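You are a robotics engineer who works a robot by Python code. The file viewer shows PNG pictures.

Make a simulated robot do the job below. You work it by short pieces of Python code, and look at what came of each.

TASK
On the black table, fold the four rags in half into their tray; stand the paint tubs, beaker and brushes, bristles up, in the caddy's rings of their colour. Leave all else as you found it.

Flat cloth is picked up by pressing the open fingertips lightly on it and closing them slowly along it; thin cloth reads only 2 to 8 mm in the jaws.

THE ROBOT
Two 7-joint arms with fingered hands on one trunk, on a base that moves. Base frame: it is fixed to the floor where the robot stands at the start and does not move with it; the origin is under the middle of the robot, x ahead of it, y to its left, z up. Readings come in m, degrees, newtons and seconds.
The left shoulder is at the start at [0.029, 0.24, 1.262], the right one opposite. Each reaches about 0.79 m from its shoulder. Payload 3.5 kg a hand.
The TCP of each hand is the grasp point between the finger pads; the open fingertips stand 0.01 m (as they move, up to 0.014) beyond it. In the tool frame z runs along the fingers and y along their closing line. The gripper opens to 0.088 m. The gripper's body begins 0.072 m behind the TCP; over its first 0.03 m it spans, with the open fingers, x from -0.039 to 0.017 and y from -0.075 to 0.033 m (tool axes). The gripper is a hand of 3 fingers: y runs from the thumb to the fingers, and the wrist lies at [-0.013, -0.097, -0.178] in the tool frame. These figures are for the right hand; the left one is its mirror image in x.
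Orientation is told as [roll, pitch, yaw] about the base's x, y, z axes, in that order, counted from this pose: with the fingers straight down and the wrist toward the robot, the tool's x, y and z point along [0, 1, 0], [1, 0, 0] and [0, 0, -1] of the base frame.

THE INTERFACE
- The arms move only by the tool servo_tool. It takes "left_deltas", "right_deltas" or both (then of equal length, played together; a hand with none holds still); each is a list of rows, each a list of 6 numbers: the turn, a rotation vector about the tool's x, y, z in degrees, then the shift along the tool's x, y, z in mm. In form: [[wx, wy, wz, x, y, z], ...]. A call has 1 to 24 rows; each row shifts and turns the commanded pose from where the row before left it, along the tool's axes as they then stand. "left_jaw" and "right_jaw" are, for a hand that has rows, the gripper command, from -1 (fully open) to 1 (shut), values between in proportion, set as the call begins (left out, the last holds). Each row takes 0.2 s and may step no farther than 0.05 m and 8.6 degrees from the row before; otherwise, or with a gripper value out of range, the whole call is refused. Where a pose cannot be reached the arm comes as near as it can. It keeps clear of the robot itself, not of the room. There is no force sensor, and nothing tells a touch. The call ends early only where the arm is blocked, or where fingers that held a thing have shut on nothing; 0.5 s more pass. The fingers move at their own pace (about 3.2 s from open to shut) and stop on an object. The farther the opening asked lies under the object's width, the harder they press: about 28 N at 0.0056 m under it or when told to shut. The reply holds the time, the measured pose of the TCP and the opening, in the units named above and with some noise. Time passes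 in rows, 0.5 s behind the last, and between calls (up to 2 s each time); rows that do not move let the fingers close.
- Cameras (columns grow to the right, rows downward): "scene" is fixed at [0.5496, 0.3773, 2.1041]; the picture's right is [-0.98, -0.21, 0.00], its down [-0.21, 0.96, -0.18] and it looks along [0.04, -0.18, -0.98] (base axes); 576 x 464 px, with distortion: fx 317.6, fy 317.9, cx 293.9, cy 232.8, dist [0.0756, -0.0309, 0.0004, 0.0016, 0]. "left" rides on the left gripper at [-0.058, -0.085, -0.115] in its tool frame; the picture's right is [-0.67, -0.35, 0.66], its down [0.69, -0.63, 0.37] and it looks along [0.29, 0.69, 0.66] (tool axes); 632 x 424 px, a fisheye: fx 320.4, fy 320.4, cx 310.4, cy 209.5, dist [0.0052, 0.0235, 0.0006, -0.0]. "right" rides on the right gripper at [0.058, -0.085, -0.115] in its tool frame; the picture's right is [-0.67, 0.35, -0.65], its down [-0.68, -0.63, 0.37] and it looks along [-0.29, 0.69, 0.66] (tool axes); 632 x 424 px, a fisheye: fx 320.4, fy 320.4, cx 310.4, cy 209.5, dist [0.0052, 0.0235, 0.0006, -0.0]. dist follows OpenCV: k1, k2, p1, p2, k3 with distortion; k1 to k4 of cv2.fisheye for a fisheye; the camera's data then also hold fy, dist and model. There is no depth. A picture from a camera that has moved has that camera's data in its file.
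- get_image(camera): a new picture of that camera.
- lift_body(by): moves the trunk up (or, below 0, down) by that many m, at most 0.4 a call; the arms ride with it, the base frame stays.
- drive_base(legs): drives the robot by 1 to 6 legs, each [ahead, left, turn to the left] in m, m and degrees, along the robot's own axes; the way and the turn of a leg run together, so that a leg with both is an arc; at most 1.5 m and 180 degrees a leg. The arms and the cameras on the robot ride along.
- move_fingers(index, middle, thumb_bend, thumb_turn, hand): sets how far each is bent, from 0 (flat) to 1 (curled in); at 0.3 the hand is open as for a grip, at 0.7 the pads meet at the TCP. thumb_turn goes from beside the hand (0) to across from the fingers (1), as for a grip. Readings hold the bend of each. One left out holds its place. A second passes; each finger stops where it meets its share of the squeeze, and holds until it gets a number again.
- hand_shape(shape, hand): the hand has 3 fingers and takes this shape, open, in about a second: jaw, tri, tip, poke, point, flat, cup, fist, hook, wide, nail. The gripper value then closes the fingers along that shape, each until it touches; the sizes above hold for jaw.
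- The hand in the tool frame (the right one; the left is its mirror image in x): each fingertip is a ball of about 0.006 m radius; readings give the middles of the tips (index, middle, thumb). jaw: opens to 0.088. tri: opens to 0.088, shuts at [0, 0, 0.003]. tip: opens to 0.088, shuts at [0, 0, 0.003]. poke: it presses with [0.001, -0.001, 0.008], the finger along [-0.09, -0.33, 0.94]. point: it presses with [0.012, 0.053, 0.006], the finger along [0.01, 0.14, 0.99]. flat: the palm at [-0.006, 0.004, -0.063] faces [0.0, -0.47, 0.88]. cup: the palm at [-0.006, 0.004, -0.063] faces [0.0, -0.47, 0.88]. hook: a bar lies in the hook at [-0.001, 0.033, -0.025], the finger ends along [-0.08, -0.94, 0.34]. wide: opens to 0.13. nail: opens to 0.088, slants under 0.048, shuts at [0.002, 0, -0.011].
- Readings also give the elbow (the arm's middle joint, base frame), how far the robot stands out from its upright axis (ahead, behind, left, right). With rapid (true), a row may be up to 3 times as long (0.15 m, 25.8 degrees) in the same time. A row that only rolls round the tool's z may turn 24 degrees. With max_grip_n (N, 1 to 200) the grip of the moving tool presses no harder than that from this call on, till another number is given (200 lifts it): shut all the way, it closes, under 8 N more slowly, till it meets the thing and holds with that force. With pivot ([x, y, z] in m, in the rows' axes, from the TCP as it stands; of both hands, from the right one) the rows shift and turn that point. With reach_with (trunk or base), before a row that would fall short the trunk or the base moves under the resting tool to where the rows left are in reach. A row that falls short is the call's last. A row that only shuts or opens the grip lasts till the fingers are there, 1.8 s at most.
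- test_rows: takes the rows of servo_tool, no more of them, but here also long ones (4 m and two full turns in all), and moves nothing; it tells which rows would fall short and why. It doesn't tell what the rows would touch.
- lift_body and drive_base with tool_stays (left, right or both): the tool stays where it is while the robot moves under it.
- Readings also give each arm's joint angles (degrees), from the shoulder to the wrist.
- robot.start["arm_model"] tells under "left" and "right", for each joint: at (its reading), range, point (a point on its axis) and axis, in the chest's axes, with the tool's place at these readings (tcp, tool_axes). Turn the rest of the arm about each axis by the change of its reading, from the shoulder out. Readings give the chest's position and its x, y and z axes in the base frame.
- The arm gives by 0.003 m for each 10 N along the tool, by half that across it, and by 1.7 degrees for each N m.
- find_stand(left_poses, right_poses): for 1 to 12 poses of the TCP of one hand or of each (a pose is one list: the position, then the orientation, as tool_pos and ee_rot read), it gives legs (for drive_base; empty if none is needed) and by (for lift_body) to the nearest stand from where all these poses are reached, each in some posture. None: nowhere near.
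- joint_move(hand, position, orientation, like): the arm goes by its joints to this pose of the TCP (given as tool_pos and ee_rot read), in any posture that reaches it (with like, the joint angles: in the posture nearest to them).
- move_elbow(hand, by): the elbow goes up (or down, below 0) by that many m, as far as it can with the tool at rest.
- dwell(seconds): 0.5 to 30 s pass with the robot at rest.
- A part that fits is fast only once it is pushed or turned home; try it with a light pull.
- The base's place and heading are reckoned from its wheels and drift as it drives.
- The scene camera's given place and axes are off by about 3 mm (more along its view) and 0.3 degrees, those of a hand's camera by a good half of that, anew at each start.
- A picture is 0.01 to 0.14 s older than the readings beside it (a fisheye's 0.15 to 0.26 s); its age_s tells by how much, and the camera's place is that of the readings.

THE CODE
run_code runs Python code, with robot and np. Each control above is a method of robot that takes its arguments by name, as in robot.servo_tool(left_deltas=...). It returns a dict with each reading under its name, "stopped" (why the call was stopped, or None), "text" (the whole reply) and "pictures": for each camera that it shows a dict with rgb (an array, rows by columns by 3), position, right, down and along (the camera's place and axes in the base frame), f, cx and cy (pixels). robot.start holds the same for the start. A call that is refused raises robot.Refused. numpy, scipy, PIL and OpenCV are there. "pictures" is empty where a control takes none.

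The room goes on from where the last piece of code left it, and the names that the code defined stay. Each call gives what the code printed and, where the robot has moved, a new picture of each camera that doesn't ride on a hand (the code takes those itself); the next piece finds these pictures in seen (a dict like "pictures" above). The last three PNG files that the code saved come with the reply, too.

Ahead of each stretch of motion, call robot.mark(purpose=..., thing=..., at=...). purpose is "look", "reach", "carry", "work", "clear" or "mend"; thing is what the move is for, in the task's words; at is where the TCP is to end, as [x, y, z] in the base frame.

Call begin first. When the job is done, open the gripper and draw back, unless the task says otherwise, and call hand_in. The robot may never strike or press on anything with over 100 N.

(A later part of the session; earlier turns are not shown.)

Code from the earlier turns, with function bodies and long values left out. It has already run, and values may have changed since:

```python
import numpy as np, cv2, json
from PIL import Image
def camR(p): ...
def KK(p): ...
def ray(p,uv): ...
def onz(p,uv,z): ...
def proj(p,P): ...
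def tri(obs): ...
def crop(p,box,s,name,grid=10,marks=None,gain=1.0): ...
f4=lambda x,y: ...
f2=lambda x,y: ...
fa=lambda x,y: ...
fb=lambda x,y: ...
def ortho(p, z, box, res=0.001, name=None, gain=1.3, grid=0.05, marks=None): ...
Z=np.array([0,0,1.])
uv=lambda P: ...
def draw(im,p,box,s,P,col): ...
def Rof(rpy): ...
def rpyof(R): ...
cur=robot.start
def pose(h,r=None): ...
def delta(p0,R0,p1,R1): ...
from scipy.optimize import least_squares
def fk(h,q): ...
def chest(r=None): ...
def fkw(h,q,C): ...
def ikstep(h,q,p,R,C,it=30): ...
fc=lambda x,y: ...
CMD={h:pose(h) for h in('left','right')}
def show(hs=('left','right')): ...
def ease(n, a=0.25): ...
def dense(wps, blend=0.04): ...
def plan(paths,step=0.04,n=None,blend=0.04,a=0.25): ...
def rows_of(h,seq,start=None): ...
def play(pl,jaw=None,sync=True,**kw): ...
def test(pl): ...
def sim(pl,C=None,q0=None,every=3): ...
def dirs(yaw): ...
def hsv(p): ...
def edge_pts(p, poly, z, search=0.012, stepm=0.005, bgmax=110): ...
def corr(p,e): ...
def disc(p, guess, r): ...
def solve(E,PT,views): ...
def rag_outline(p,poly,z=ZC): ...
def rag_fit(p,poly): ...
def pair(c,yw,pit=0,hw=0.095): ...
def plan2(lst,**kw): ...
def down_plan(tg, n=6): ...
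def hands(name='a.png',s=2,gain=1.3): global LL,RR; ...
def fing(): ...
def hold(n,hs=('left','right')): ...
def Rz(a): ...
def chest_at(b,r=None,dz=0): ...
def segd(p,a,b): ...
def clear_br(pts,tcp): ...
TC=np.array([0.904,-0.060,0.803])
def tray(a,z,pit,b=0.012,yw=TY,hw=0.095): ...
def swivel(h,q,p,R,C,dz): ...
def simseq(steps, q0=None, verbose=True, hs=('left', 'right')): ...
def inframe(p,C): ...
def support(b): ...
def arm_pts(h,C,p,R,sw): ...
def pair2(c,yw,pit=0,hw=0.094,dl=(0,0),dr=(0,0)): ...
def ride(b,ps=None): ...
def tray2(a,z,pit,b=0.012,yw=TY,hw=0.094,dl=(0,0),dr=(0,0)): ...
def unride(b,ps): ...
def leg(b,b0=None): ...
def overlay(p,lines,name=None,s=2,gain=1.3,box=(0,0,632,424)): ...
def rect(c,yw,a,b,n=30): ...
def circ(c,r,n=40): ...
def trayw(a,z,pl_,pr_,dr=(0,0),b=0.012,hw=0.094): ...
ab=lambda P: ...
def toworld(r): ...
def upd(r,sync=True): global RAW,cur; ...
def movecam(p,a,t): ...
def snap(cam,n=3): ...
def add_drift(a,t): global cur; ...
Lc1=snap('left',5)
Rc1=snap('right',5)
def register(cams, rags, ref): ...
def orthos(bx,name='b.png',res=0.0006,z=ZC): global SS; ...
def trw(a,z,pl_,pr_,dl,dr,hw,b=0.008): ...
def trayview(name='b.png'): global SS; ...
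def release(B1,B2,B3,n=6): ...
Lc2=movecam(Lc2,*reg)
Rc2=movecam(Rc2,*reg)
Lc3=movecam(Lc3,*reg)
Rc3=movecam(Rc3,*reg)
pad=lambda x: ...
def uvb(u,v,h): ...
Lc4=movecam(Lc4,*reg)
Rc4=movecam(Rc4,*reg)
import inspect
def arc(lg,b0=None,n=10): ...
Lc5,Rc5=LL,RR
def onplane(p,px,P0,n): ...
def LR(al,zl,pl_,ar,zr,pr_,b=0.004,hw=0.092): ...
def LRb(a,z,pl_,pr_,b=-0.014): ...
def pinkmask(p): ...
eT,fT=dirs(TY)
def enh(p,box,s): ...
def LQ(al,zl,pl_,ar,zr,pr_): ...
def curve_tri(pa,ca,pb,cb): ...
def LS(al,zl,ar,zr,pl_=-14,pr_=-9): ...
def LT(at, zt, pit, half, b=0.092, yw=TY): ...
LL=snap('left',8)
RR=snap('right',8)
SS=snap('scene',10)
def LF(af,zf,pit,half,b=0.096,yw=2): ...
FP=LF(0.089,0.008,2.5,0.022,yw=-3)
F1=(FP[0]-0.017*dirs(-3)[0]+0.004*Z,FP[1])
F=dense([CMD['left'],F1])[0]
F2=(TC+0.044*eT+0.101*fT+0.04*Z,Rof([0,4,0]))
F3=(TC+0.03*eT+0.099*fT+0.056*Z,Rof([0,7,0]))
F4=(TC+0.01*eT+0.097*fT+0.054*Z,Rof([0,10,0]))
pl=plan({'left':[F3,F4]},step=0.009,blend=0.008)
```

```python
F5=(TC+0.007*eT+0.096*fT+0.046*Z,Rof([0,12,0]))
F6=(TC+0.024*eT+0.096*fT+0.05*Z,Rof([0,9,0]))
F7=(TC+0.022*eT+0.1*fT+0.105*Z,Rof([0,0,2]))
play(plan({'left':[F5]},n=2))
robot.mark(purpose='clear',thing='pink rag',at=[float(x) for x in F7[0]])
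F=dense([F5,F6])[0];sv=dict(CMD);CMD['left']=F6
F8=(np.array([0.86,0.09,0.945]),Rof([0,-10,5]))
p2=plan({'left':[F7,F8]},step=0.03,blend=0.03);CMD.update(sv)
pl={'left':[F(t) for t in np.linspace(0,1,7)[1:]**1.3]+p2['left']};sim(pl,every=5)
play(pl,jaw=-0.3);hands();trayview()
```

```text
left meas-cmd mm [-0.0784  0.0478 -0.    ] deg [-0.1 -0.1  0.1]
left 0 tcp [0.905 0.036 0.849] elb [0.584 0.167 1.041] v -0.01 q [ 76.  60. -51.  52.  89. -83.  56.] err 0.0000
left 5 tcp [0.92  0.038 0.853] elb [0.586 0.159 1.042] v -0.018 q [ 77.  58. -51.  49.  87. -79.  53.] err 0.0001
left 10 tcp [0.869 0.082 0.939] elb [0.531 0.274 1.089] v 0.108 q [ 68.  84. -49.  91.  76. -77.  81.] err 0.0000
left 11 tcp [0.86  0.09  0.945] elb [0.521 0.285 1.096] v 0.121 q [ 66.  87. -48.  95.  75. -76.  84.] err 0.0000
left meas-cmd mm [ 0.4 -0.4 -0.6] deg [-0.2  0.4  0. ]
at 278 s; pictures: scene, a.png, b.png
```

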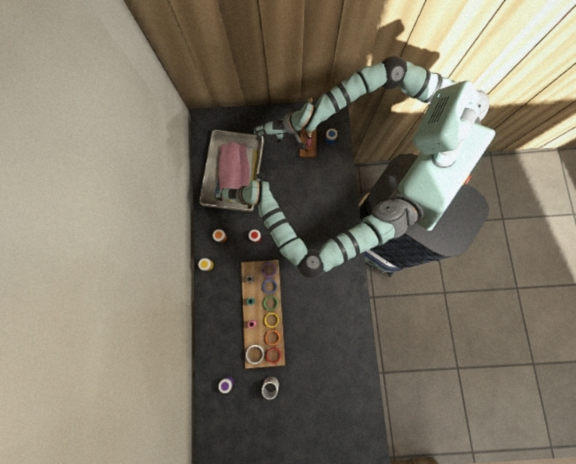

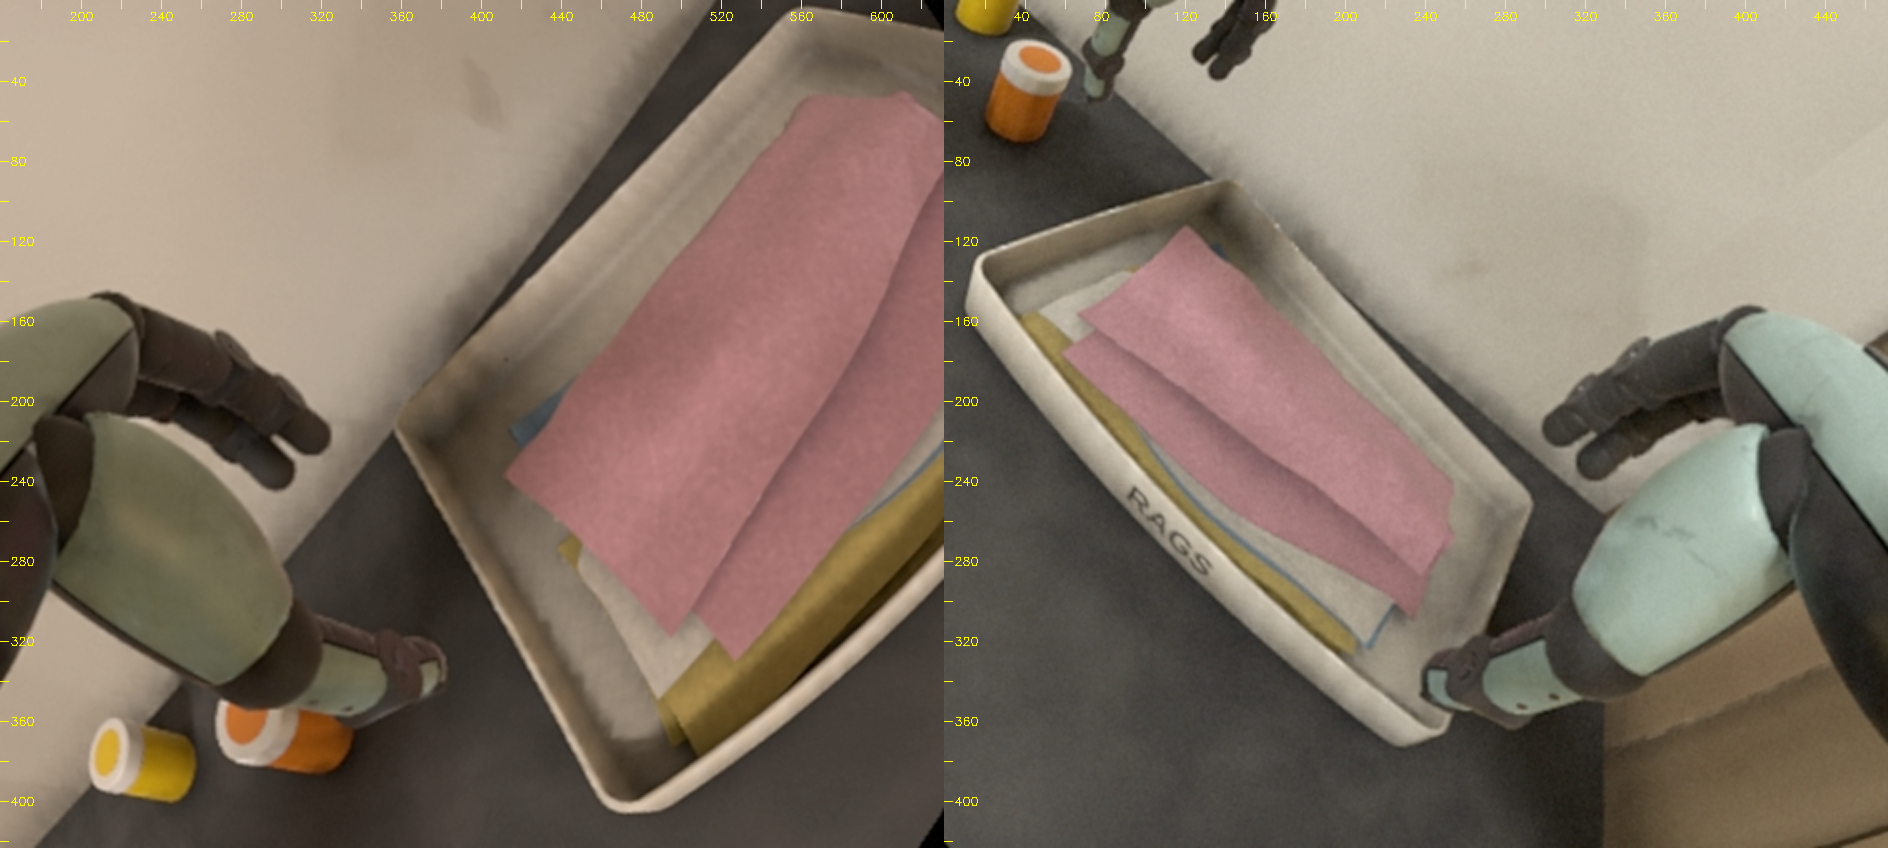

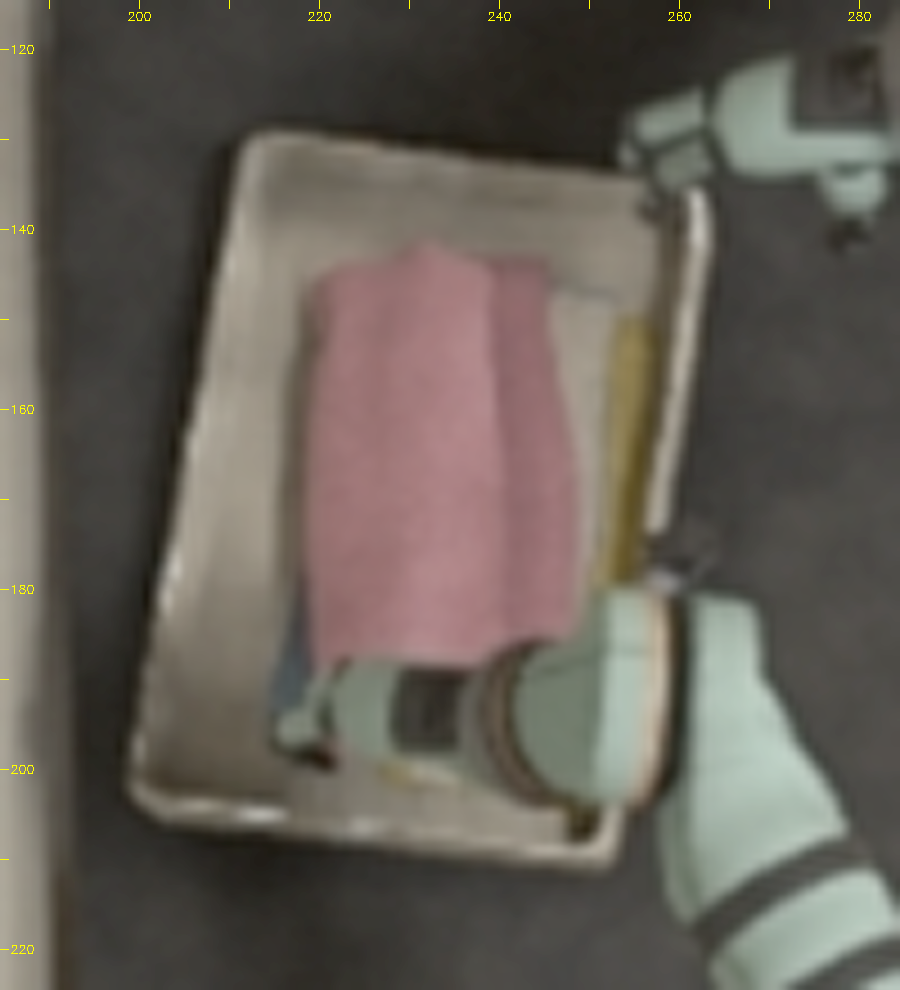

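```python
LL=snap('left',6);RR=snap('right',6)
for nm,obs in dict(topL=[(LL,(494,317)),(RR,(67,156))],botL=[(LL,(527,330)),(RR,(58,175))],foldL=[(LL,(412,236)),(RR,(121,112))],whiteNL=[(LL,(494,335)),(RR,(47,153))]).items():
    X,e=tri(obs);print(nm,ab(X),np.round(e,4))
pts=[TC+a*eT+b*fT+z*Z for a,b,z in [(0.043,0.121,0.012),(0.03,0.123,0.015),(0.01,0.126,0.04),(0.056,0.11,0.008)]]
print(proj(LL,np.array(pts)))
Image.fromarray(np.hstack([crop(LL,(390,170,570,390),4,None,gain=1.4,grid=10,marks=proj(LL,np.array(pts))),crop(RR,(20,90,280,310),4,None,gain=1.2,grid=10)])).save('a.png')
```

```text
topL [[-0.054  0.117  0.015]] [0.0002 0.0002]
botL [[-0.076  0.104  0.011]] [0.0002 0.0002]
foldL [[0.031 0.128 0.04 ]] [0.0005 0.0005]
whiteNL [[-0.069  0.127  0.016]] [0.0051 0.0051]
[[427.1114 236.172 ]
 [431.1346 245.8704]
 [426.5286 252.6808]
 [431.0053 220.9499]]
at 278 s; pictures: a.png
```

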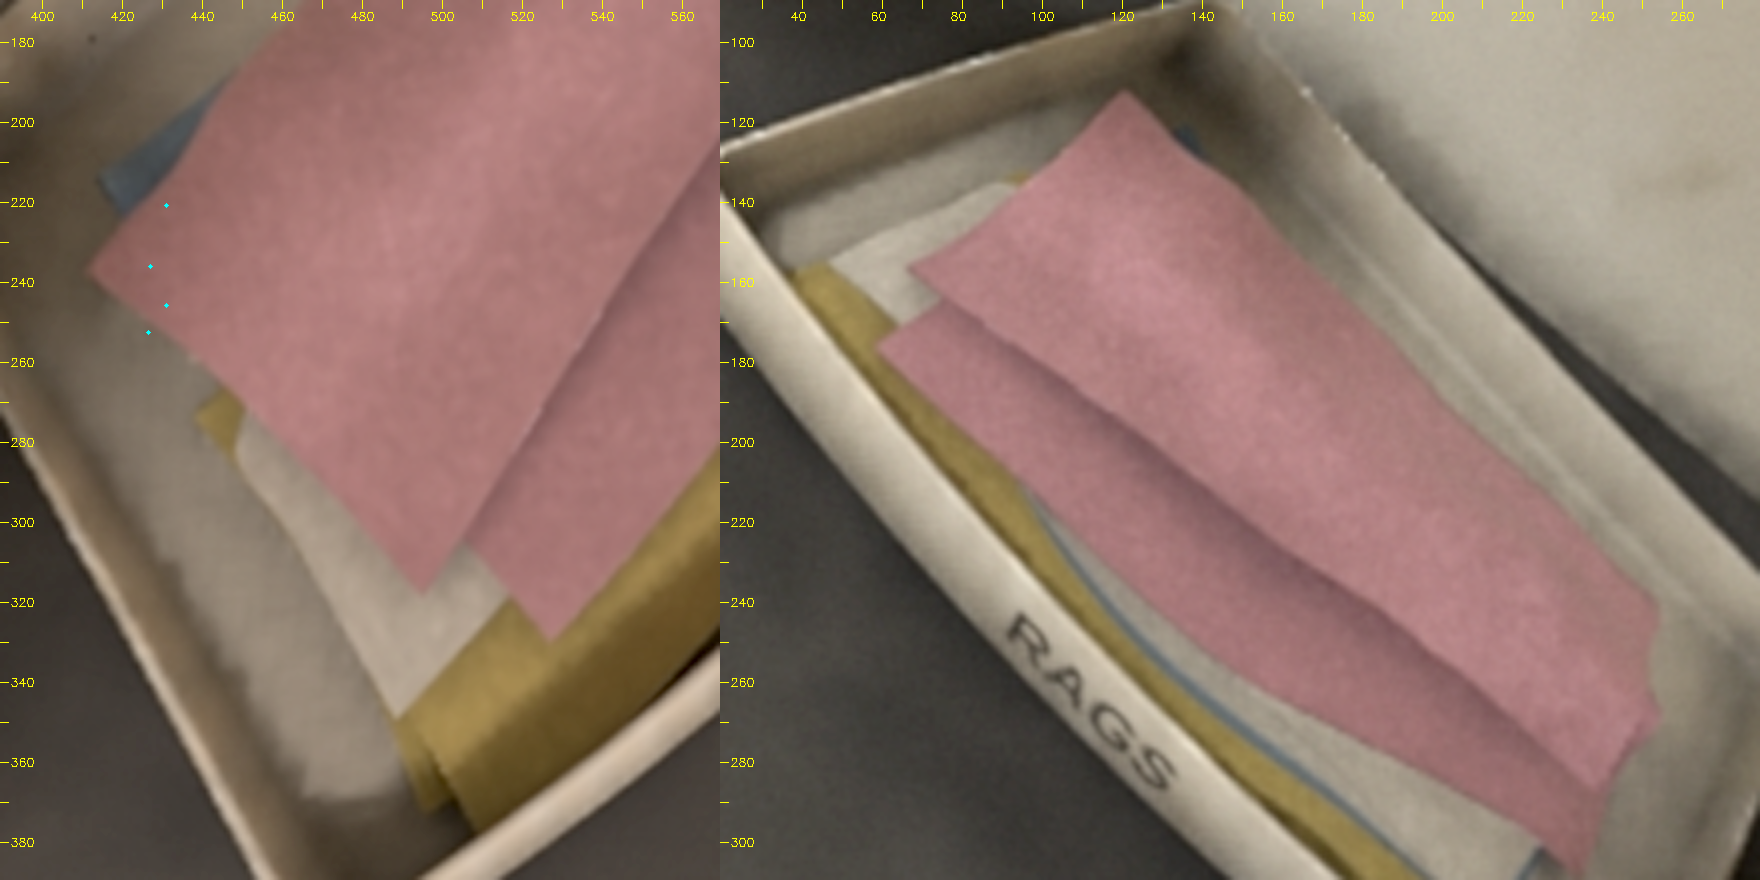

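```python
TUB=dict(green=(0.659,0.139),red=(0.747,0.194),orange=(0.887,0.2235),blue=(0.527,-0.296),yellow=(0.912,0.348),purple=(0.722,0.757))
RING=dict(purple=(0.665,0.317),blue=(0.647,0.378),green=(0.629,0.440),yellow=(0.611,0.501),orange=(0.592,0.563),red=(0.574,0.624),white=(0.643,0.636))
def chain(h,q0,C,poses,n=12,lab=None):
    q=np.array(q0,float);p,R,_=fkw(h,q,C);prev=(p,R)
    for i,(P,Rm) in enumerate(poses):
        F=dense([prev,(np.array(P,float),Rm)])[0];em=0;mz=9
        for t in np.linspace(0,1,n+1)[1:]:
            q,e=ikstep(h,q,*F(t),C);em=max(em,e);pts=fkw(h,q,C)[2];mz=min(mz,pts[3][2])
        if lab is None or lab[i]: print(lab[i] if lab else i,'err %.4f'%em,q.round(0),'sw %.3f'%np.linalg.norm(pts[5]-pts[1]),'elb',pts[3].round(3),'minz %.3f'%mz)
        prev=(np.array(P,float),Rm)
    return q
b1=cur['robot x, y, heading']
for v0,rel in [(0.02,-26),(0.0,-18)]:
    BS=uvb(0.08,v0,16.9+rel);print('stand',np.round(BS,3),'sup %.3f'%support(BS))
    q=simseq([('drive',BS,dict(CMD))]);C=chest_at(np.array(BS));sh=fkw('left',q['left'],C)[2][1]
    az=lambda P: np.degrees(np.arctan2(P[1]-sh[1],P[0]-sh[0]))
    ps=[];lab=[]
    for nm,pt in [('orange',-12),('yellow',-17),('red',-4),('green',-4),('purple',-17)]:
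        T=TUB[nm];G_=RING[nm];y1=az(T);y2=np.clip(az(G_),-5,35)
        ps+=[((*T,0.92),Rof([0,pt,y1])),((*T,0.838),Rof([0,pt,y1])),((*T,0.9),Rof([0,pt,y1])),((*G_,0.9),Rof([0,pt,y2])),((*G_,0.85),Rof([0,pt,y2])),((*G_,0.92),Rof([0,pt,y2]))];lab+=['',nm+' %.0f'%y1,'','','  ring %.0f'%y2,'']
    chain('left',q['left'],C,ps,lab=lab)
```

```text
stand [ 0.071  0.042 -9.1  ] sup 0.311
drive l elb [0.513 0.273 1.068] wr [0.733 0.092 1.103] q [ 94.  35. -58.  54.  65. -81.  78.] brush 0.289 err 0.000 minz 1.063 minv 0.112
drive r elb [ 0.385 -0.318  1.221] wr [ 0.624 -0.179  1.143] q [ 126.   48. -114.   80.   83.  -34.   71.] brush 0.097 err 0.000 minz 1.204 minv -0.445
Traceback (most recent call last):
  File "code135", line 21, in <module>
    chain('left',q['left'],C,ps,lab=lab)
    ~~~~~^^^^^^^^^^^^^^^^^^^^^^^^^^^^^^^
  File "code135", line 4, in chain
    q=np.array(q0,float);p,R,_=fkw(h,q,C);prev=(p,R)
                         ^^^^^
ValueError: too many values to unpack (expected 3)
at 278 s; pictures: none, as the robot has not moved
```

```python
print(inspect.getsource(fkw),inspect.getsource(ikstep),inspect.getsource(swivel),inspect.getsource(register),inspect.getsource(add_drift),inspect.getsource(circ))
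def chain(h,q0,C,poses,n=12,lab=None):
    q=np.array(q0,float);prev=tuple(fkw(h,q,C)[:2])
    for i,(P,Rm) in enumerate(poses):
        F=dense([prev,(np.array(P,float),Rm)])[0];em=0;mz=9
        for t in np.linspace(0,1,n+1)[1:]:
            q,e=ikstep(h,q,*F(t),C);em=max(em,e);pts=fkw(h,q,C)[2];mz=min(mz,pts[3][2])
        if lab is None or lab[i]: print(lab[i] if lab else i,'err %.4f'%em,q.round(0),'sw %.3f'%np.linalg.norm(pts[5]-pts[1]),'elb',pts[3].round(3),'minz %.3f'%mz)
        prev=(np.array(P,float),Rm)
    return q
def tryst(v0,rel,order,u0=0.08):
    BS=uvb(u0,v0,16.9+rel);print('stand',np.round(BS,3),'sup %.3f'%support(BS))
    q=simseq([('drive',BS,dict(CMD))]);C=chest_at(np.array(BS));sh=fkw('left',q['left'],C)[2][1]
    az=lambda P: np.degrees(np.arctan2(P[1]-sh[1],P[0]-sh[0]))
    ps=[];lab=[]
    for nm,pt in order:
        T=TUB[nm];G_=RING[nm];y1=az(T);y2=np.clip(az(G_),-5,35)
        ps+=[((*T,0.92),Rof([0,pt,y1])),((*T,0.838),Rof([0,pt,y1])),((*T,0.9),Rof([0,pt,y1])),((*G_,0.9),Rof([0,pt,y2])),((*G_,0.85),Rof([0,pt,y2])),((*G_,0.92),Rof([0,pt,y2]))];lab+=['',nm+' %.0f'%y1,'','','  ring %.0f'%y2,'']
    chain('left',q['left'],C,ps,lab=lab)
for v0,rel in [(0.02,-26),(0.0,-18)]: tryst(v0,rel,[('orange',-12),('yellow',-17),('red',-4),('green',-4),('purple',-17)])
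```

```text
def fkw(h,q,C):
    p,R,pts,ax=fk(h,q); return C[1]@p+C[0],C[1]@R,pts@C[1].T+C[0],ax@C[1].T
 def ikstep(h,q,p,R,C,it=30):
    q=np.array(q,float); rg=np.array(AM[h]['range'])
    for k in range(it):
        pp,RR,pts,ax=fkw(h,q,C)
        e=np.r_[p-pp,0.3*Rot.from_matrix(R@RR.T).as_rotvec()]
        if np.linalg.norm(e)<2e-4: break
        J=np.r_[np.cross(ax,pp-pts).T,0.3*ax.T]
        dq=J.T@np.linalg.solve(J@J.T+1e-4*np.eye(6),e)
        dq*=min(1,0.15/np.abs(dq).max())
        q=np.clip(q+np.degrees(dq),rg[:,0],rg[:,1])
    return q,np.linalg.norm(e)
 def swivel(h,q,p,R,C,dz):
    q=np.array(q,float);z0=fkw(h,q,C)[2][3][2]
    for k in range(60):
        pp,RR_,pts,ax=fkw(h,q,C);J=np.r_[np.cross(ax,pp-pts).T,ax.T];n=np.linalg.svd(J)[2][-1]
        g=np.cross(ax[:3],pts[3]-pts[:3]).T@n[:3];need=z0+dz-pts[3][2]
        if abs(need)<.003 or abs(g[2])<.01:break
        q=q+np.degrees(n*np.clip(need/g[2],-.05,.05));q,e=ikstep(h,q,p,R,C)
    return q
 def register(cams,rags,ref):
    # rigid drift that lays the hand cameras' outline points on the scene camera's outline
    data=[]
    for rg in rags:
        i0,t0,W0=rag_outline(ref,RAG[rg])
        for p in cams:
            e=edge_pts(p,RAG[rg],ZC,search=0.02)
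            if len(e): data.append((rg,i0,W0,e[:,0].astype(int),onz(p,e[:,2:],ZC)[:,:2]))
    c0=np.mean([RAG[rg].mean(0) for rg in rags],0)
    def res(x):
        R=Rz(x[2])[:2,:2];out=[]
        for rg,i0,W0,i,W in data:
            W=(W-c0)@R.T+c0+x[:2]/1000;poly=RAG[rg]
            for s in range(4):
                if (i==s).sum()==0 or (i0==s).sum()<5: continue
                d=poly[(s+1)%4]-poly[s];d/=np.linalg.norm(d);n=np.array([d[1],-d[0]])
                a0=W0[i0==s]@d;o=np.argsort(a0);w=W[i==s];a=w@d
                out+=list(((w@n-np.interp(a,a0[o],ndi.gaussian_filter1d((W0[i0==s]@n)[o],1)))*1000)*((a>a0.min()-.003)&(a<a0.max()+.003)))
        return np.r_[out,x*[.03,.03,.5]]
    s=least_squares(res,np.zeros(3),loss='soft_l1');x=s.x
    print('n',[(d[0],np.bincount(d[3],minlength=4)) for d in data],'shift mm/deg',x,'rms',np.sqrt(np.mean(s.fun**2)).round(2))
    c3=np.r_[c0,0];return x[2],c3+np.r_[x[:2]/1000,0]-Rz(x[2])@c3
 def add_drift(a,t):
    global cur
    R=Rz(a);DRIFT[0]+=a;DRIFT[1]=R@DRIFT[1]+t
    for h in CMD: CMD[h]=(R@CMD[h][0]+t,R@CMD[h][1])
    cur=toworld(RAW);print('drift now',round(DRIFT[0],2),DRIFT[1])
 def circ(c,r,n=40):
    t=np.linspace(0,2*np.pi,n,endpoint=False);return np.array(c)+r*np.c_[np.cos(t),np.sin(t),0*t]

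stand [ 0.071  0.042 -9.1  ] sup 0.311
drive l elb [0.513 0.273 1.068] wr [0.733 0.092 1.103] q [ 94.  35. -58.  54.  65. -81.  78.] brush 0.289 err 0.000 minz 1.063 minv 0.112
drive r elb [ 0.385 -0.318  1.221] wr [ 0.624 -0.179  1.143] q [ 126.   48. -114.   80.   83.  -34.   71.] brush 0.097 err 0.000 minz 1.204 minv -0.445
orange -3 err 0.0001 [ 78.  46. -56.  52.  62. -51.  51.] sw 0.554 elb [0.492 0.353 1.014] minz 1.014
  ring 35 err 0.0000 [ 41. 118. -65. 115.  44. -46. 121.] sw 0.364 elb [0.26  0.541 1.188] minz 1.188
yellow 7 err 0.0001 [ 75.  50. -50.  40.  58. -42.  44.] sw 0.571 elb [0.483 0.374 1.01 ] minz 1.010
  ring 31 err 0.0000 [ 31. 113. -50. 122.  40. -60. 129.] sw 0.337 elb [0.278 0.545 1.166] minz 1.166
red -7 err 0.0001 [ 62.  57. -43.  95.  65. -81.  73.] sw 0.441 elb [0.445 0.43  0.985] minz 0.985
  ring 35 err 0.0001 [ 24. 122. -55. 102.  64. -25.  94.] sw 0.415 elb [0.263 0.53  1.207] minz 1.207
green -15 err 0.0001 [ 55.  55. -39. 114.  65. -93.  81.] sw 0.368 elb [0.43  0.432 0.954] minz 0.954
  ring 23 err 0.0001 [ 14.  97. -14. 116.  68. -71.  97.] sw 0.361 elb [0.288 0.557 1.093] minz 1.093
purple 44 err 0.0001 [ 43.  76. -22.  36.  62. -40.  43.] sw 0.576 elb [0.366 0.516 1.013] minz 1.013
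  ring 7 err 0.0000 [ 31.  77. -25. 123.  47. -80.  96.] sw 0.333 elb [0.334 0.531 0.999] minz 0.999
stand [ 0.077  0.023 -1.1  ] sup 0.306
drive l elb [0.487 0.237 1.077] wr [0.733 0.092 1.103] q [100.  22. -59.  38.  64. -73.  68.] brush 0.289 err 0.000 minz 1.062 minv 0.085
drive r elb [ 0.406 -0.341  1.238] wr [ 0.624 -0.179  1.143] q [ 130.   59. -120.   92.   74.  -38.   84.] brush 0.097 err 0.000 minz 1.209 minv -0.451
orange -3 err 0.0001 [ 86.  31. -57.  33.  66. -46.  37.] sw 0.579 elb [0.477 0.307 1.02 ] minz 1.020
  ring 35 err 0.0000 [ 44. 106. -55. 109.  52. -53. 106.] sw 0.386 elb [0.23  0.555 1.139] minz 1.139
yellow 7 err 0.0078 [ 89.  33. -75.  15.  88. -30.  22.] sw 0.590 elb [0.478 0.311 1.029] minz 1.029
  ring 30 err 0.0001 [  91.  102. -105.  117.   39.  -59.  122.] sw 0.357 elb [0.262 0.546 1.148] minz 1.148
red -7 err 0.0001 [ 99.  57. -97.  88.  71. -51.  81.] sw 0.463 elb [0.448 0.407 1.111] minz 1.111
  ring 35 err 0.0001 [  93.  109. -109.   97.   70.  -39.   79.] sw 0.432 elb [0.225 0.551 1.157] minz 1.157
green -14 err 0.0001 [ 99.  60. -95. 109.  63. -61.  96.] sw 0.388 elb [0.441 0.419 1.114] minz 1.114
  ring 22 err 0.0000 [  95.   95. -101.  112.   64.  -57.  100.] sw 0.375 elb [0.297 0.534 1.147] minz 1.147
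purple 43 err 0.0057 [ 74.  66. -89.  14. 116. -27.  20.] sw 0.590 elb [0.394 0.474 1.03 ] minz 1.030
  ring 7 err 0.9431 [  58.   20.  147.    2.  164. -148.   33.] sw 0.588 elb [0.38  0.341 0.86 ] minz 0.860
at 278 s; pictures: none, as the robot has not moved
```

```python
def model_lines():
    L=[circ((*RING[k],0.83),0.03,24) for k in RING]+[circ((*TUB[k],0.851),0.0235,20) for k in TUB]
    return L
ims=[overlay(p,model_lines(),s=1,gain=1.2) for p in (Lc1,Rc1,Lc2,Rc2,Lc3,Rc3,Lc4,Rc4,Rc5)]
Image.fromarray(np.vstack([np.hstack(ims[i:i+3]) for i in (0,3,6)])).save('a.png')
```

```text
at 278 s; pictures: a.png
```

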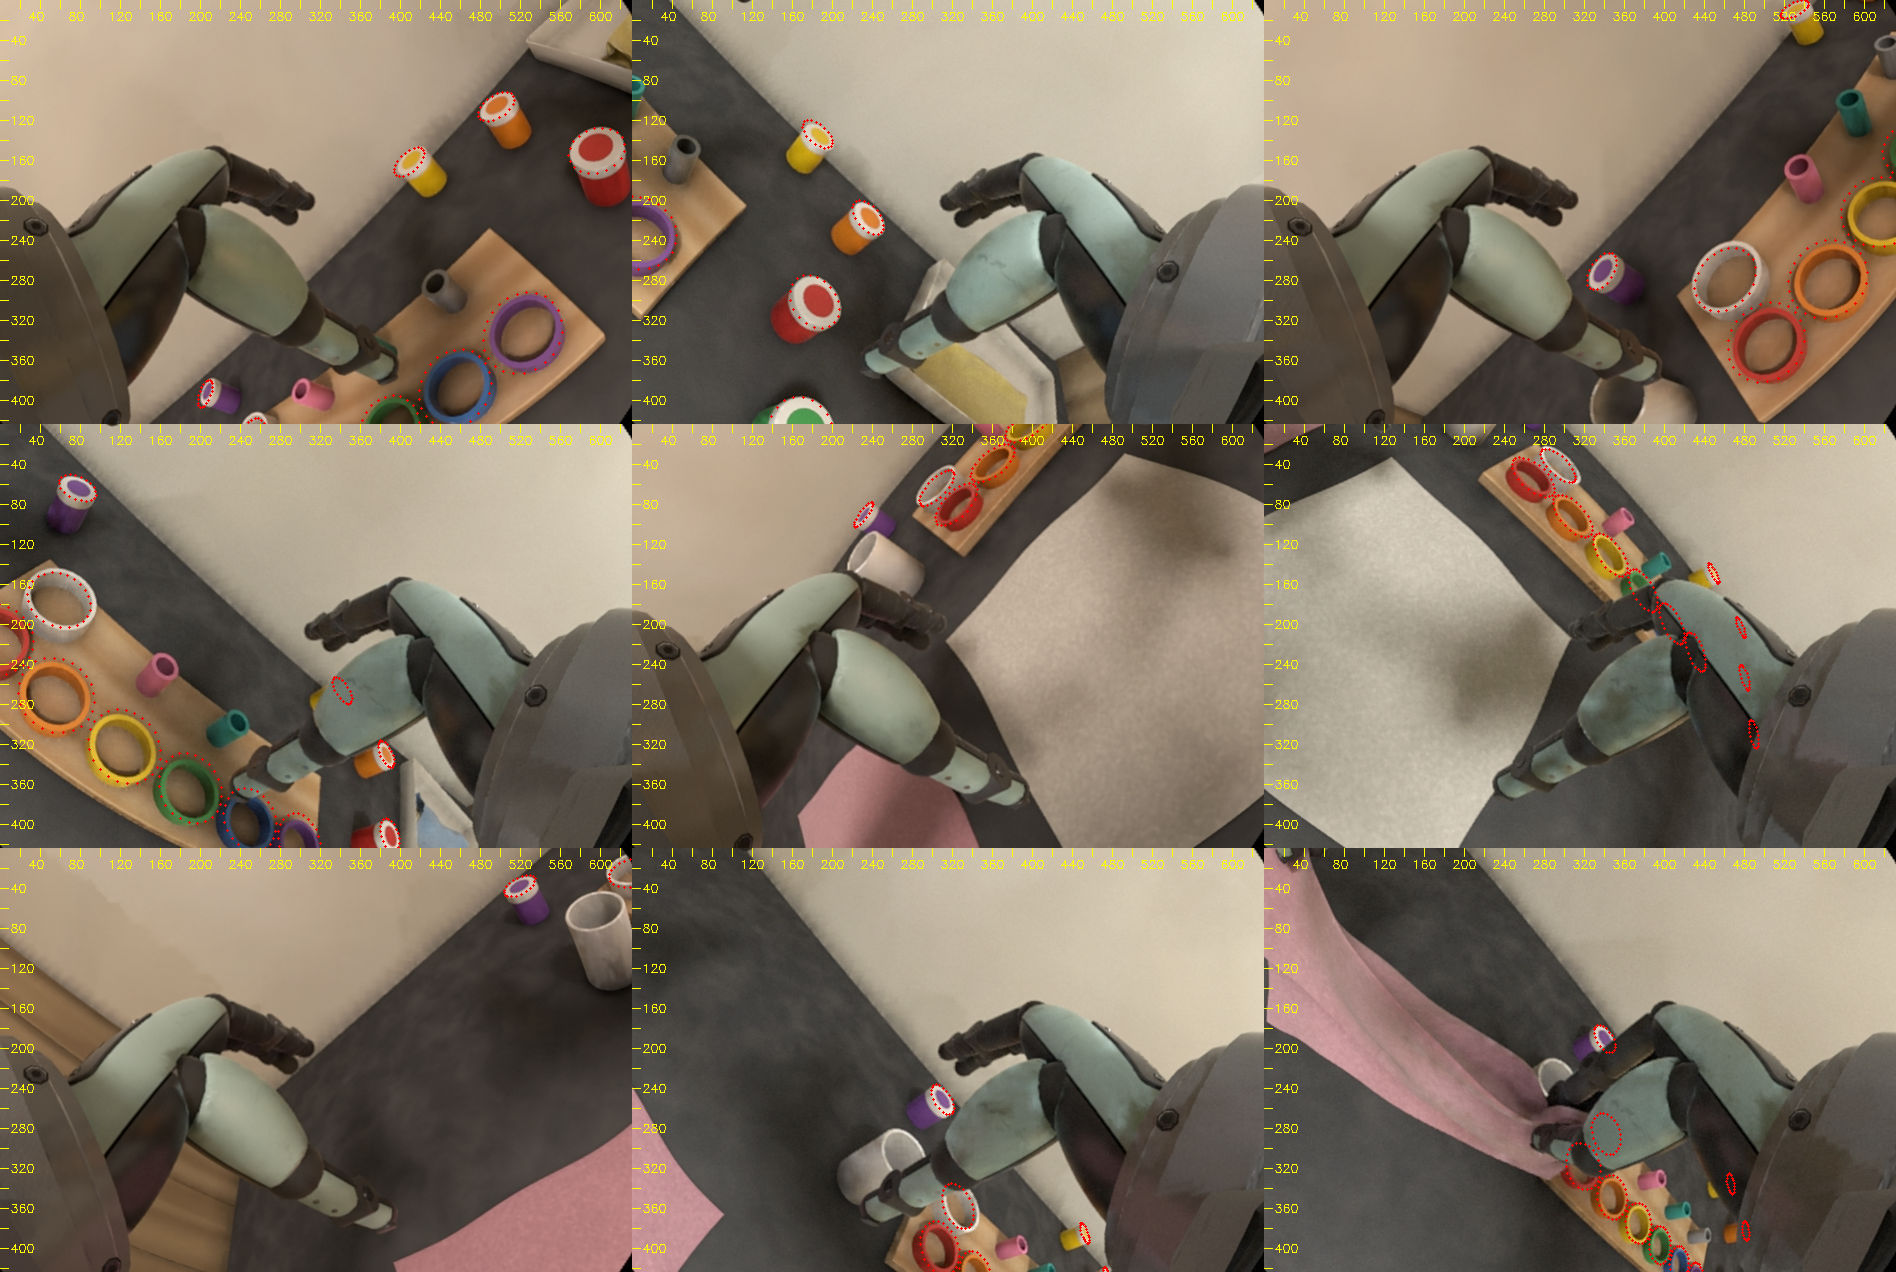

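```python
from scipy.special import expit
def rays_roi(p,c,r,z0,z1,pad=6):
    P=np.r_[circ((c[0],c[1],z0),r,24),circ((c[0],c[1],z1),r,24)];q=proj(p,P)
    x0,y0=np.maximum(np.floor(q.min(0))-pad,0).astype(int);x1,y1=np.minimum(np.ceil(q.max(0))+pad,[p['rgb'].shape[1]-1,p['rgb'].shape[0]-1]).astype(int)
    X,Y=np.meshgrid(np.arange(x0,x1+1),np.arange(y0,y1+1));px=np.c_[X.ravel(),Y.ravel()].astype(float)
    return px,ray(p,px),p['rgb'][y0:y1+1,x0:x1+1].astype(np.float32),np.array(p['position'])
def cyl_soft(o,D,c,Ro,Ri,z0,z1,sg,tilt=(0,0)):
    # soft silhouette of a (hollow) cylinder
    A=o[:2]+D[:,:2]*((z1-o[2])/D[:,2])[:,None]-np.array(c[:2]);B=o[:2]+D[:,:2]*((z0-o[2])/D[:,2])[:,None]-np.array(c[:2])-np.array(tilt)*(z0-z1)
    d=B-A;t=np.clip(-(A*d).sum(1)/np.maximum((d*d).sum(1),1e-12),0,1);mn=np.linalg.norm(A+t[:,None]*d,axis=1);mx=np.maximum(np.linalg.norm(A,axis=1),np.linalg.norm(B,axis=1))
    m=expit((Ro-mn)/sg)
    return m*expit((mx-Ri)/sg) if Ri>0 else m
def chroma(im):
    im=im+6;return im/im.sum(-1,keepdims=True)
def ring_data(p,c,Ro=0.0285,Ri=0.024,z0=0.81,z1=0.828):
    px,D,im,o=rays_roi(p,c,Ro,z0,z1);ch=chroma(im).reshape(-1,3)
    m0=cyl_soft(o,D,c,Ro,Ri,z0,z1,0.0003)
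    fg=np.median(ch[m0>0.9],0);hole=(cyl_soft(o,D,c,Ri-0.004,0,z0,z0+1e-4,0.0003)>0.9)&(m0<0.1)
    bg=np.median(ch[hole],0) if hole.sum()>5 else np.array([0.43,0.33,0.24])
    d1=np.linalg.norm(ch-fg,axis=1);d0=np.linalg.norm(fg-bg);s=((ch-bg)@(fg-bg))/d0**2;perp=np.linalg.norm(ch-bg-s[:,None]*(fg-bg),axis=1)
    m=expit((s-0.5)/0.12)*(perp<0.45*d0+0.02)
    return dict(D=D,o=o,m=m,shape=im.shape[:2],sg=0.55*np.linalg.norm(np.r_[c[:2],z1]-o)/320,px=px)
sets=[('yellow',[Lc2,Rc2]),('orange',[Lc2,Rc2]),('red',[Lc2]),('green',[Rc2]),('purple',[Lc1,Rc1]),('blue',[Lc1])]
dat={k:[ring_data(p,RING[k]) for p in ps] for k,ps in sets}
def res(x):
    Ro,Ri,z0,z1=x[:4]/1000+[0.0285,0.024,0.81,0.828];out=[]
    for i,(k,_) in enumerate(sets):
        c=np.array(RING[k])+x[4+2*i:6+2*i]/1000
        for d in dat[k]: out.append(cyl_soft(d['o'],d['D'],c,Ro,Ri,z0,z1,d['sg'])-d['m'])
    return np.concatenate(out)
s=least_squares(res,np.zeros(4+2*len(sets)),loss='soft_l1',f_scale=0.3,x_scale=1,diff_step=None);x=s.x
print(x[:4]/1000+[0.0285,0.024,0.81,0.828]);print({k:(np.array(RING[k])+x[4+2*i:6+2*i]/1000).round(4) for i,(k,_) in enumerate(sets)})
tiles=[]
Ro,Ri,z0,z1=x[:4]/1000+[0.0285,0.024,0.81,0.828]
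for i,(k,_) in enumerate(sets):
    for d in dat[k]:
        mm=cyl_soft(d['o'],d['D'],np.array(RING[k])+x[4+2*i:6+2*i]/1000,Ro,Ri,z0,z1,d['sg'])
        tiles.append(cv2.resize((np.stack([d['m'],mm,mm],-1).reshape(*d['shape'],3)*255).astype(np.uint8),(300,300),interpolation=cv2.INTER_NEAREST))
tiles.append(tiles[0]*0);Image.fromarray(np.vstack([np.hstack(tiles[:5]),np.hstack(tiles[5:10])])).save('a.png')
```

```text
[0.0273 0.0222 0.8181 0.8324]
{'yellow': array([0.6072, 0.501 ]), 'orange': array([0.5895, 0.5622]), 'red': array([0.5715, 0.623 ]), 'green': array([0.6248, 0.4394]), 'purple': array([0.6643, 0.3145]), 'blue': array([0.6463, 0.3755])}
at 278 s; pictures: a.png
```

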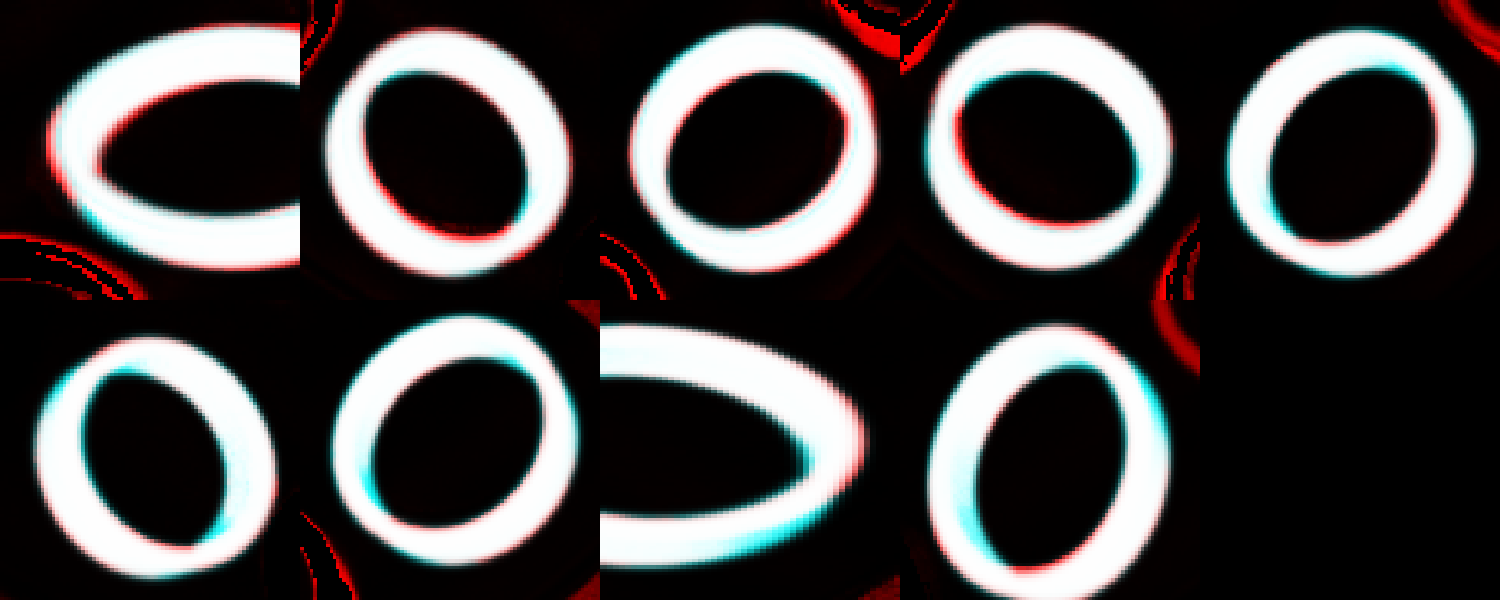

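```python
Image.fromarray(np.vstack([np.hstack([crop(Lc2,(410,150,632,424),3,None,gain=1.3,grid=10),crop(Rc2,(0,126,270,400),3,None,gain=1.3,grid=10)]),
   np.hstack([crop(Lc1,(410,110,632,384),3,None,gain=1.3,grid=10),crop(Rc1,(0,100,270,374),3,None,gain=1.3,grid=10)])])).save('a.png')
```

```text
at 278 s; pictures: a.png
```

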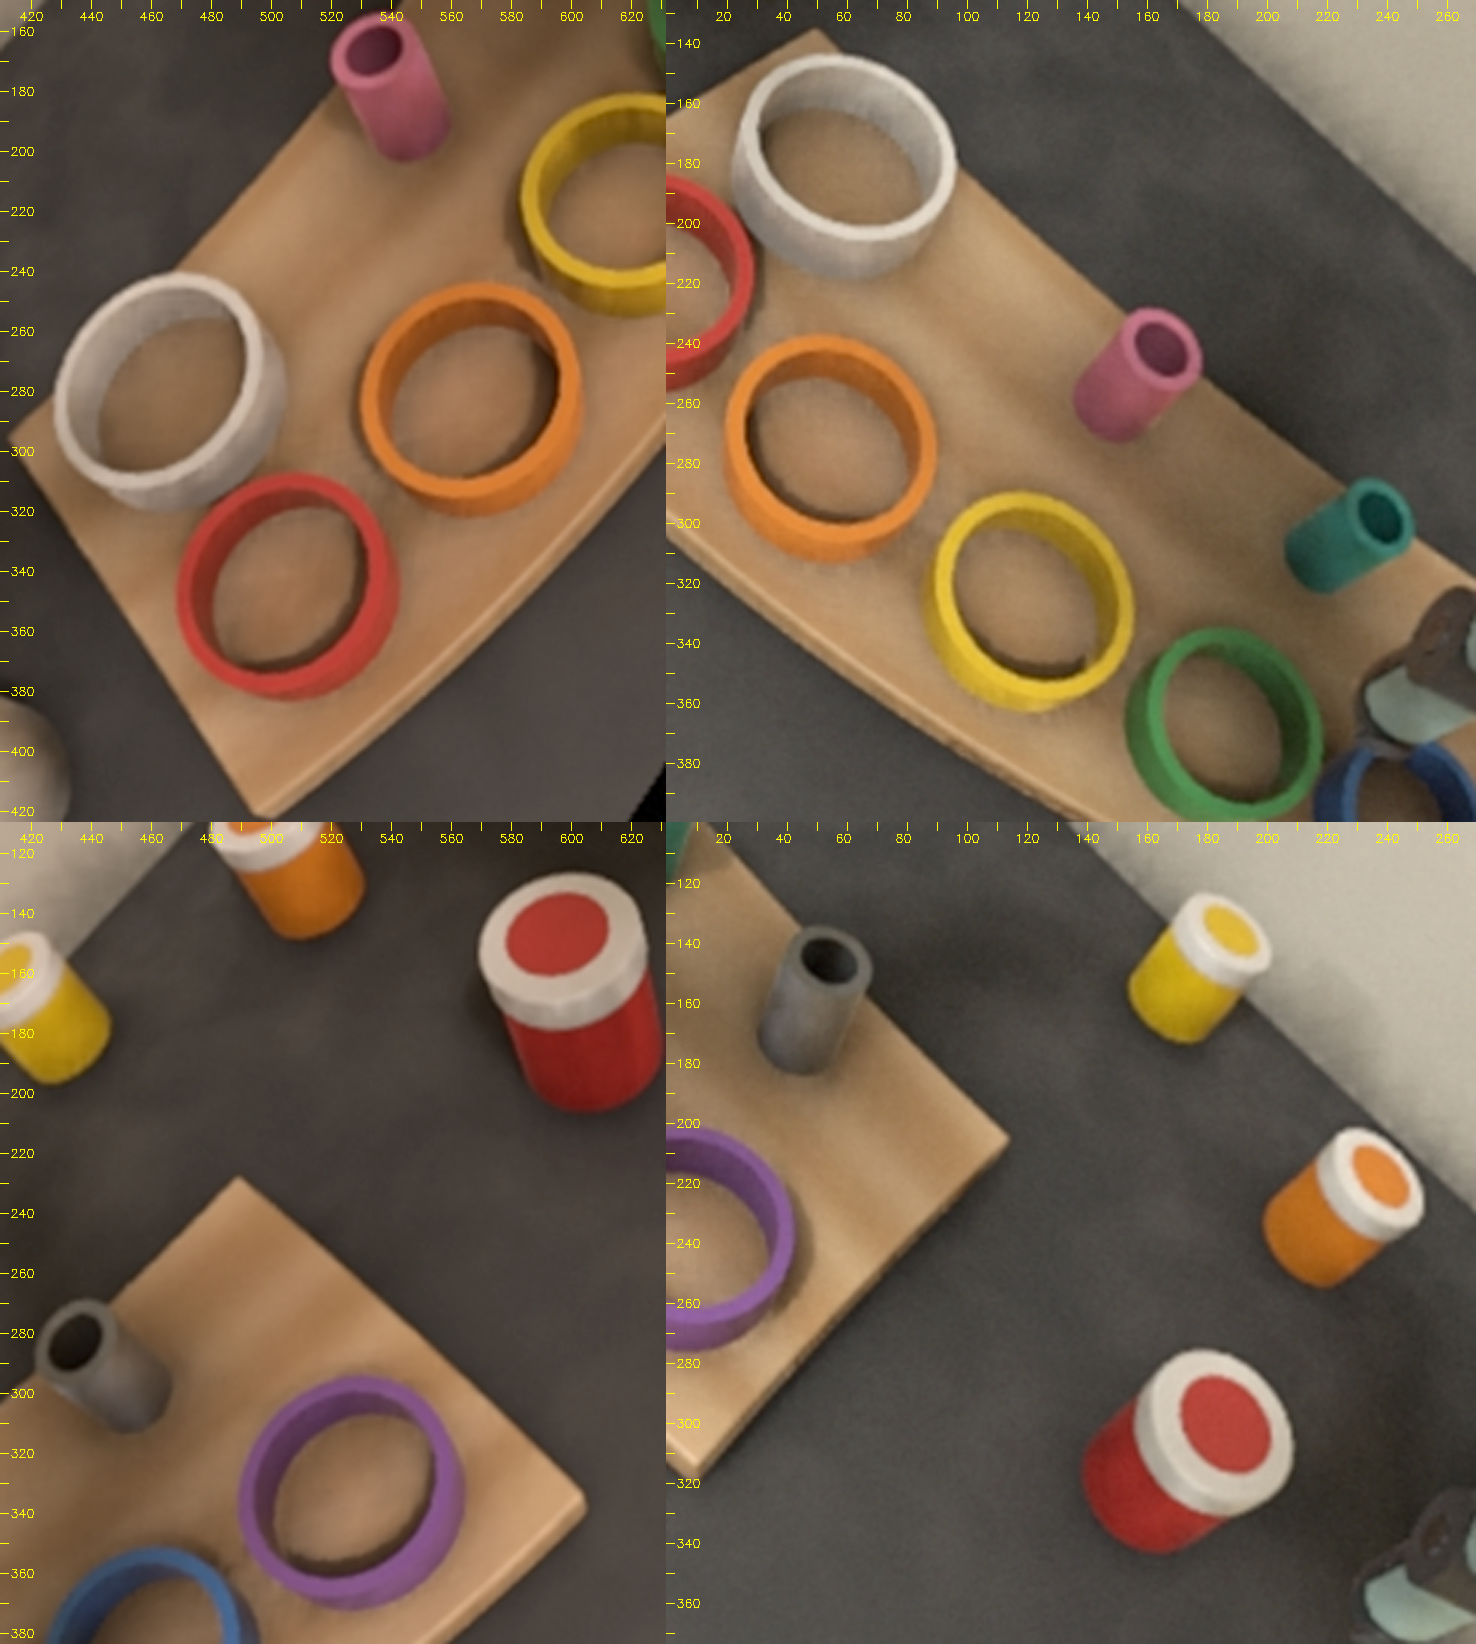

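```python
for o in [[(Lc1,(488.5,228)),(Rc1,(113.5,205))],[(Lc1,(604,333)),(Rc1,(9,313))],[(Lc2,(412,295.5)),(Rc2,(49.5,135.5))]]: print(tri(o))
def prep(p):
    if 'lin' not in p:
        im=p['rgb'].astype(np.float32);p['lin']=cv2.GaussianBlur(im,(0,0),0.6)
    return p['lin']
def edge_find(p,q,n,search):
    im=prep(p);s=np.arange(-search-1,search+1.01,0.25);P=(q[:,None,:]+s[None,:,None]*n[:,None,:]).astype(np.float32)
    V=cv2.remap(im,P[...,0],P[...,1],cv2.INTER_CUBIC,borderMode=cv2.BORDER_REPLICATE)
    g=np.linalg.norm(V[:,8:]-V[:,:-8],axis=2)/2;ss=s[4:-4];w=g*np.exp(-(ss/(search*1.5))**2)[None]
    i=np.clip(w.argmax(1),1,len(ss)-2);r=np.arange(len(q));a,b,c=g[r,i-1],g[r,i],g[r,i+1]
    off=ss[i]+0.25*np.clip(0.5*(a-c)/np.minimum(a-2*b+c,-1e-6),-1,1)
    ok=(b>=a)&(b>=c)&(b>4)&(q[:,0]>3)&(q[:,0]<im.shape[1]-4)&(q[:,1]>3)&(q[:,1]<im.shape[0]-4)
    return off,b,ok
def arcs_for(p,c,spec,n=48):
    # spec: list of (radius,z,side) ; side: 'all','near','far' with margin ; returns angles per arc
    o=np.array(p['position']);a0=np.arctan2(o[1]-c[1],o[0]-c[0]);out=[]
    for r,z,side,half in spec:
        m=max(6,int(n*half/180));out.append(a0+(np.pi if side=='far' else 0)+np.radians(np.linspace(-half,half,m)))
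    return out
def circ_pts(c,r,z,ang,ax=None):
    P=np.c_[r*np.cos(ang),r*np.sin(ang),0*ang];T=np.c_[-np.sin(ang),np.cos(ang),0*ang]
    return P+np.r_[c[:2],z],T
def efit(views,model,x0,search=(4,2.5,1.5),prior=None,show_=None,skip=None):
    # model(x,p)-> (P,T) 3D points and tangents ; x in mm
    x=np.array(x0,float)
    for sr in search:
        obs=[]
        for p in views:
            P,T=model(x,p);q=proj(p,P);t=proj(p,P+T*1e-4)-q;t/=np.linalg.norm(t,axis=1)[:,None];n=np.c_[-t[:,1],t[:,0]]
            off,g,ok=edge_find(p,q,n,sr)
            if skip: ok&=~skip(p,q)
            obs.append((p,q+off[:,None]*n,n,ok*np.minimum(g/15,1)))
        def res(y):
            r=[((proj(p,model(y,p)[0])-e)*n).sum(1)*w for p,e,n,w in obs]
            if prior is not None: r.append((y-x0)*prior)
            return np.concatenate(r)
        s=least_squares(res,x,loss='cauchy',f_scale=0.4);x=s.x
    r=s.fun[:len(s.fun)-(0 if prior is None else len(x))];r=r[r!=0]
    if show_ is not None:
        for p,e,n,w in obs:
            q=proj(p,model(x,p)[0]);c=(q.min(0)+q.max(0))/2;h=int(max(np.ptp(q,axis=0).max()/2+8,20));x0_,y0_=int(np.clip(c[0]-h,0,p['rgb'].shape[1]-2*h)),int(np.clip(c[1]-h,0,p['rgb'].shape[0]-2*h))
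            im=crop(p,(x0_,y0_,x0_+2*h,y0_+2*h),380/(2*h),None,grid=0,gain=1.3,marks=q);show_.append(cv2.resize(im,(380,380)))
    return x,float(np.median(np.abs(r))),len(r)
def tiles_save(T,name='a.png',k=5):
    T=list(T)
    while len(T)%k and len(T)>k: T.append(T[0]*0)
    Image.fromarray(np.vstack([np.hstack(T[i:i+k]) for i in range(0,len(T),k)])).save(name)
def ring_pts(p,c,Ro,Ri,z0,z1,c0=None):
    spec=[(Ro,z1,'far',85),(Ri,z1,'near',60),(Ro,z0,'near',70),(Ri,z0,'far',50)]
    if Ri<0.012: spec=[(Ro,z1,'far',85),(Ri,z1,'near',170),(Ro,z0,'near',75)]
    A=arcs_for(p,c0 if c0 is not None else c,spec);R=[circ_pts(c,r,z,a) for (r,z,_,_),a in zip(spec,A)]
    return np.vstack([r[0] for r in R]),np.vstack([r[1] for r in R])
T=[]
for k,ps,g in [('yellow',[Lc2,Rc2],(0.6072,0.501,27.3,22.8,816,832)),('orange',[Lc2,Rc2],(0.5895,0.5622,27.3,22.8,816,832)),('purple',[Lc1,Rc1],(0.6643,0.3145,27.3,22.8,816,832)),('white',[Lc2,Rc2],(0.641,0.635,32,28,815,837))]:
    x0=np.array([g[0]*1000,g[1]*1000,*g[2:]]);print(k,efit(ps,lambda x,p:ring_pts(p,x[:2]/1000,*(x[2:]/1000),c0=x0[:2]/1000),x0,show_=T))
tiles_save(T,k=4)
```

```text
(array([0.7808, 0.3076, 0.8144]), [7.134357921229577e-05, 7.134357921254393e-05])
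(array([0.6373, 0.2662, 0.8206]), [6.620918470630022e-05, 6.620918470637262e-05])
(array([0.6678, 0.6929, 0.813 ]), [0.00025238719825320527, 0.00025238719825327184])
yellow (array([607.1277, 500.9807,  27.2499,  22.7628, 816.7853, 832.0654]), 0.11101503221635656, 74)
orange (array([588.3067, 561.9206,  26.9169,  22.8375, 818.1465, 834.1104]), 0.1612798698372181, 69)
purple (array([663.5283, 314.2057,  26.8426,  22.7354, 817.936 , 833.6342]), 0.09978404342764718, 64)
white (array([639.8381, 632.3339,  32.4307,  28.9026, 817.8856, 838.4529]), 0.14790616127848502, 63)
at 278 s; pictures: a.png
```

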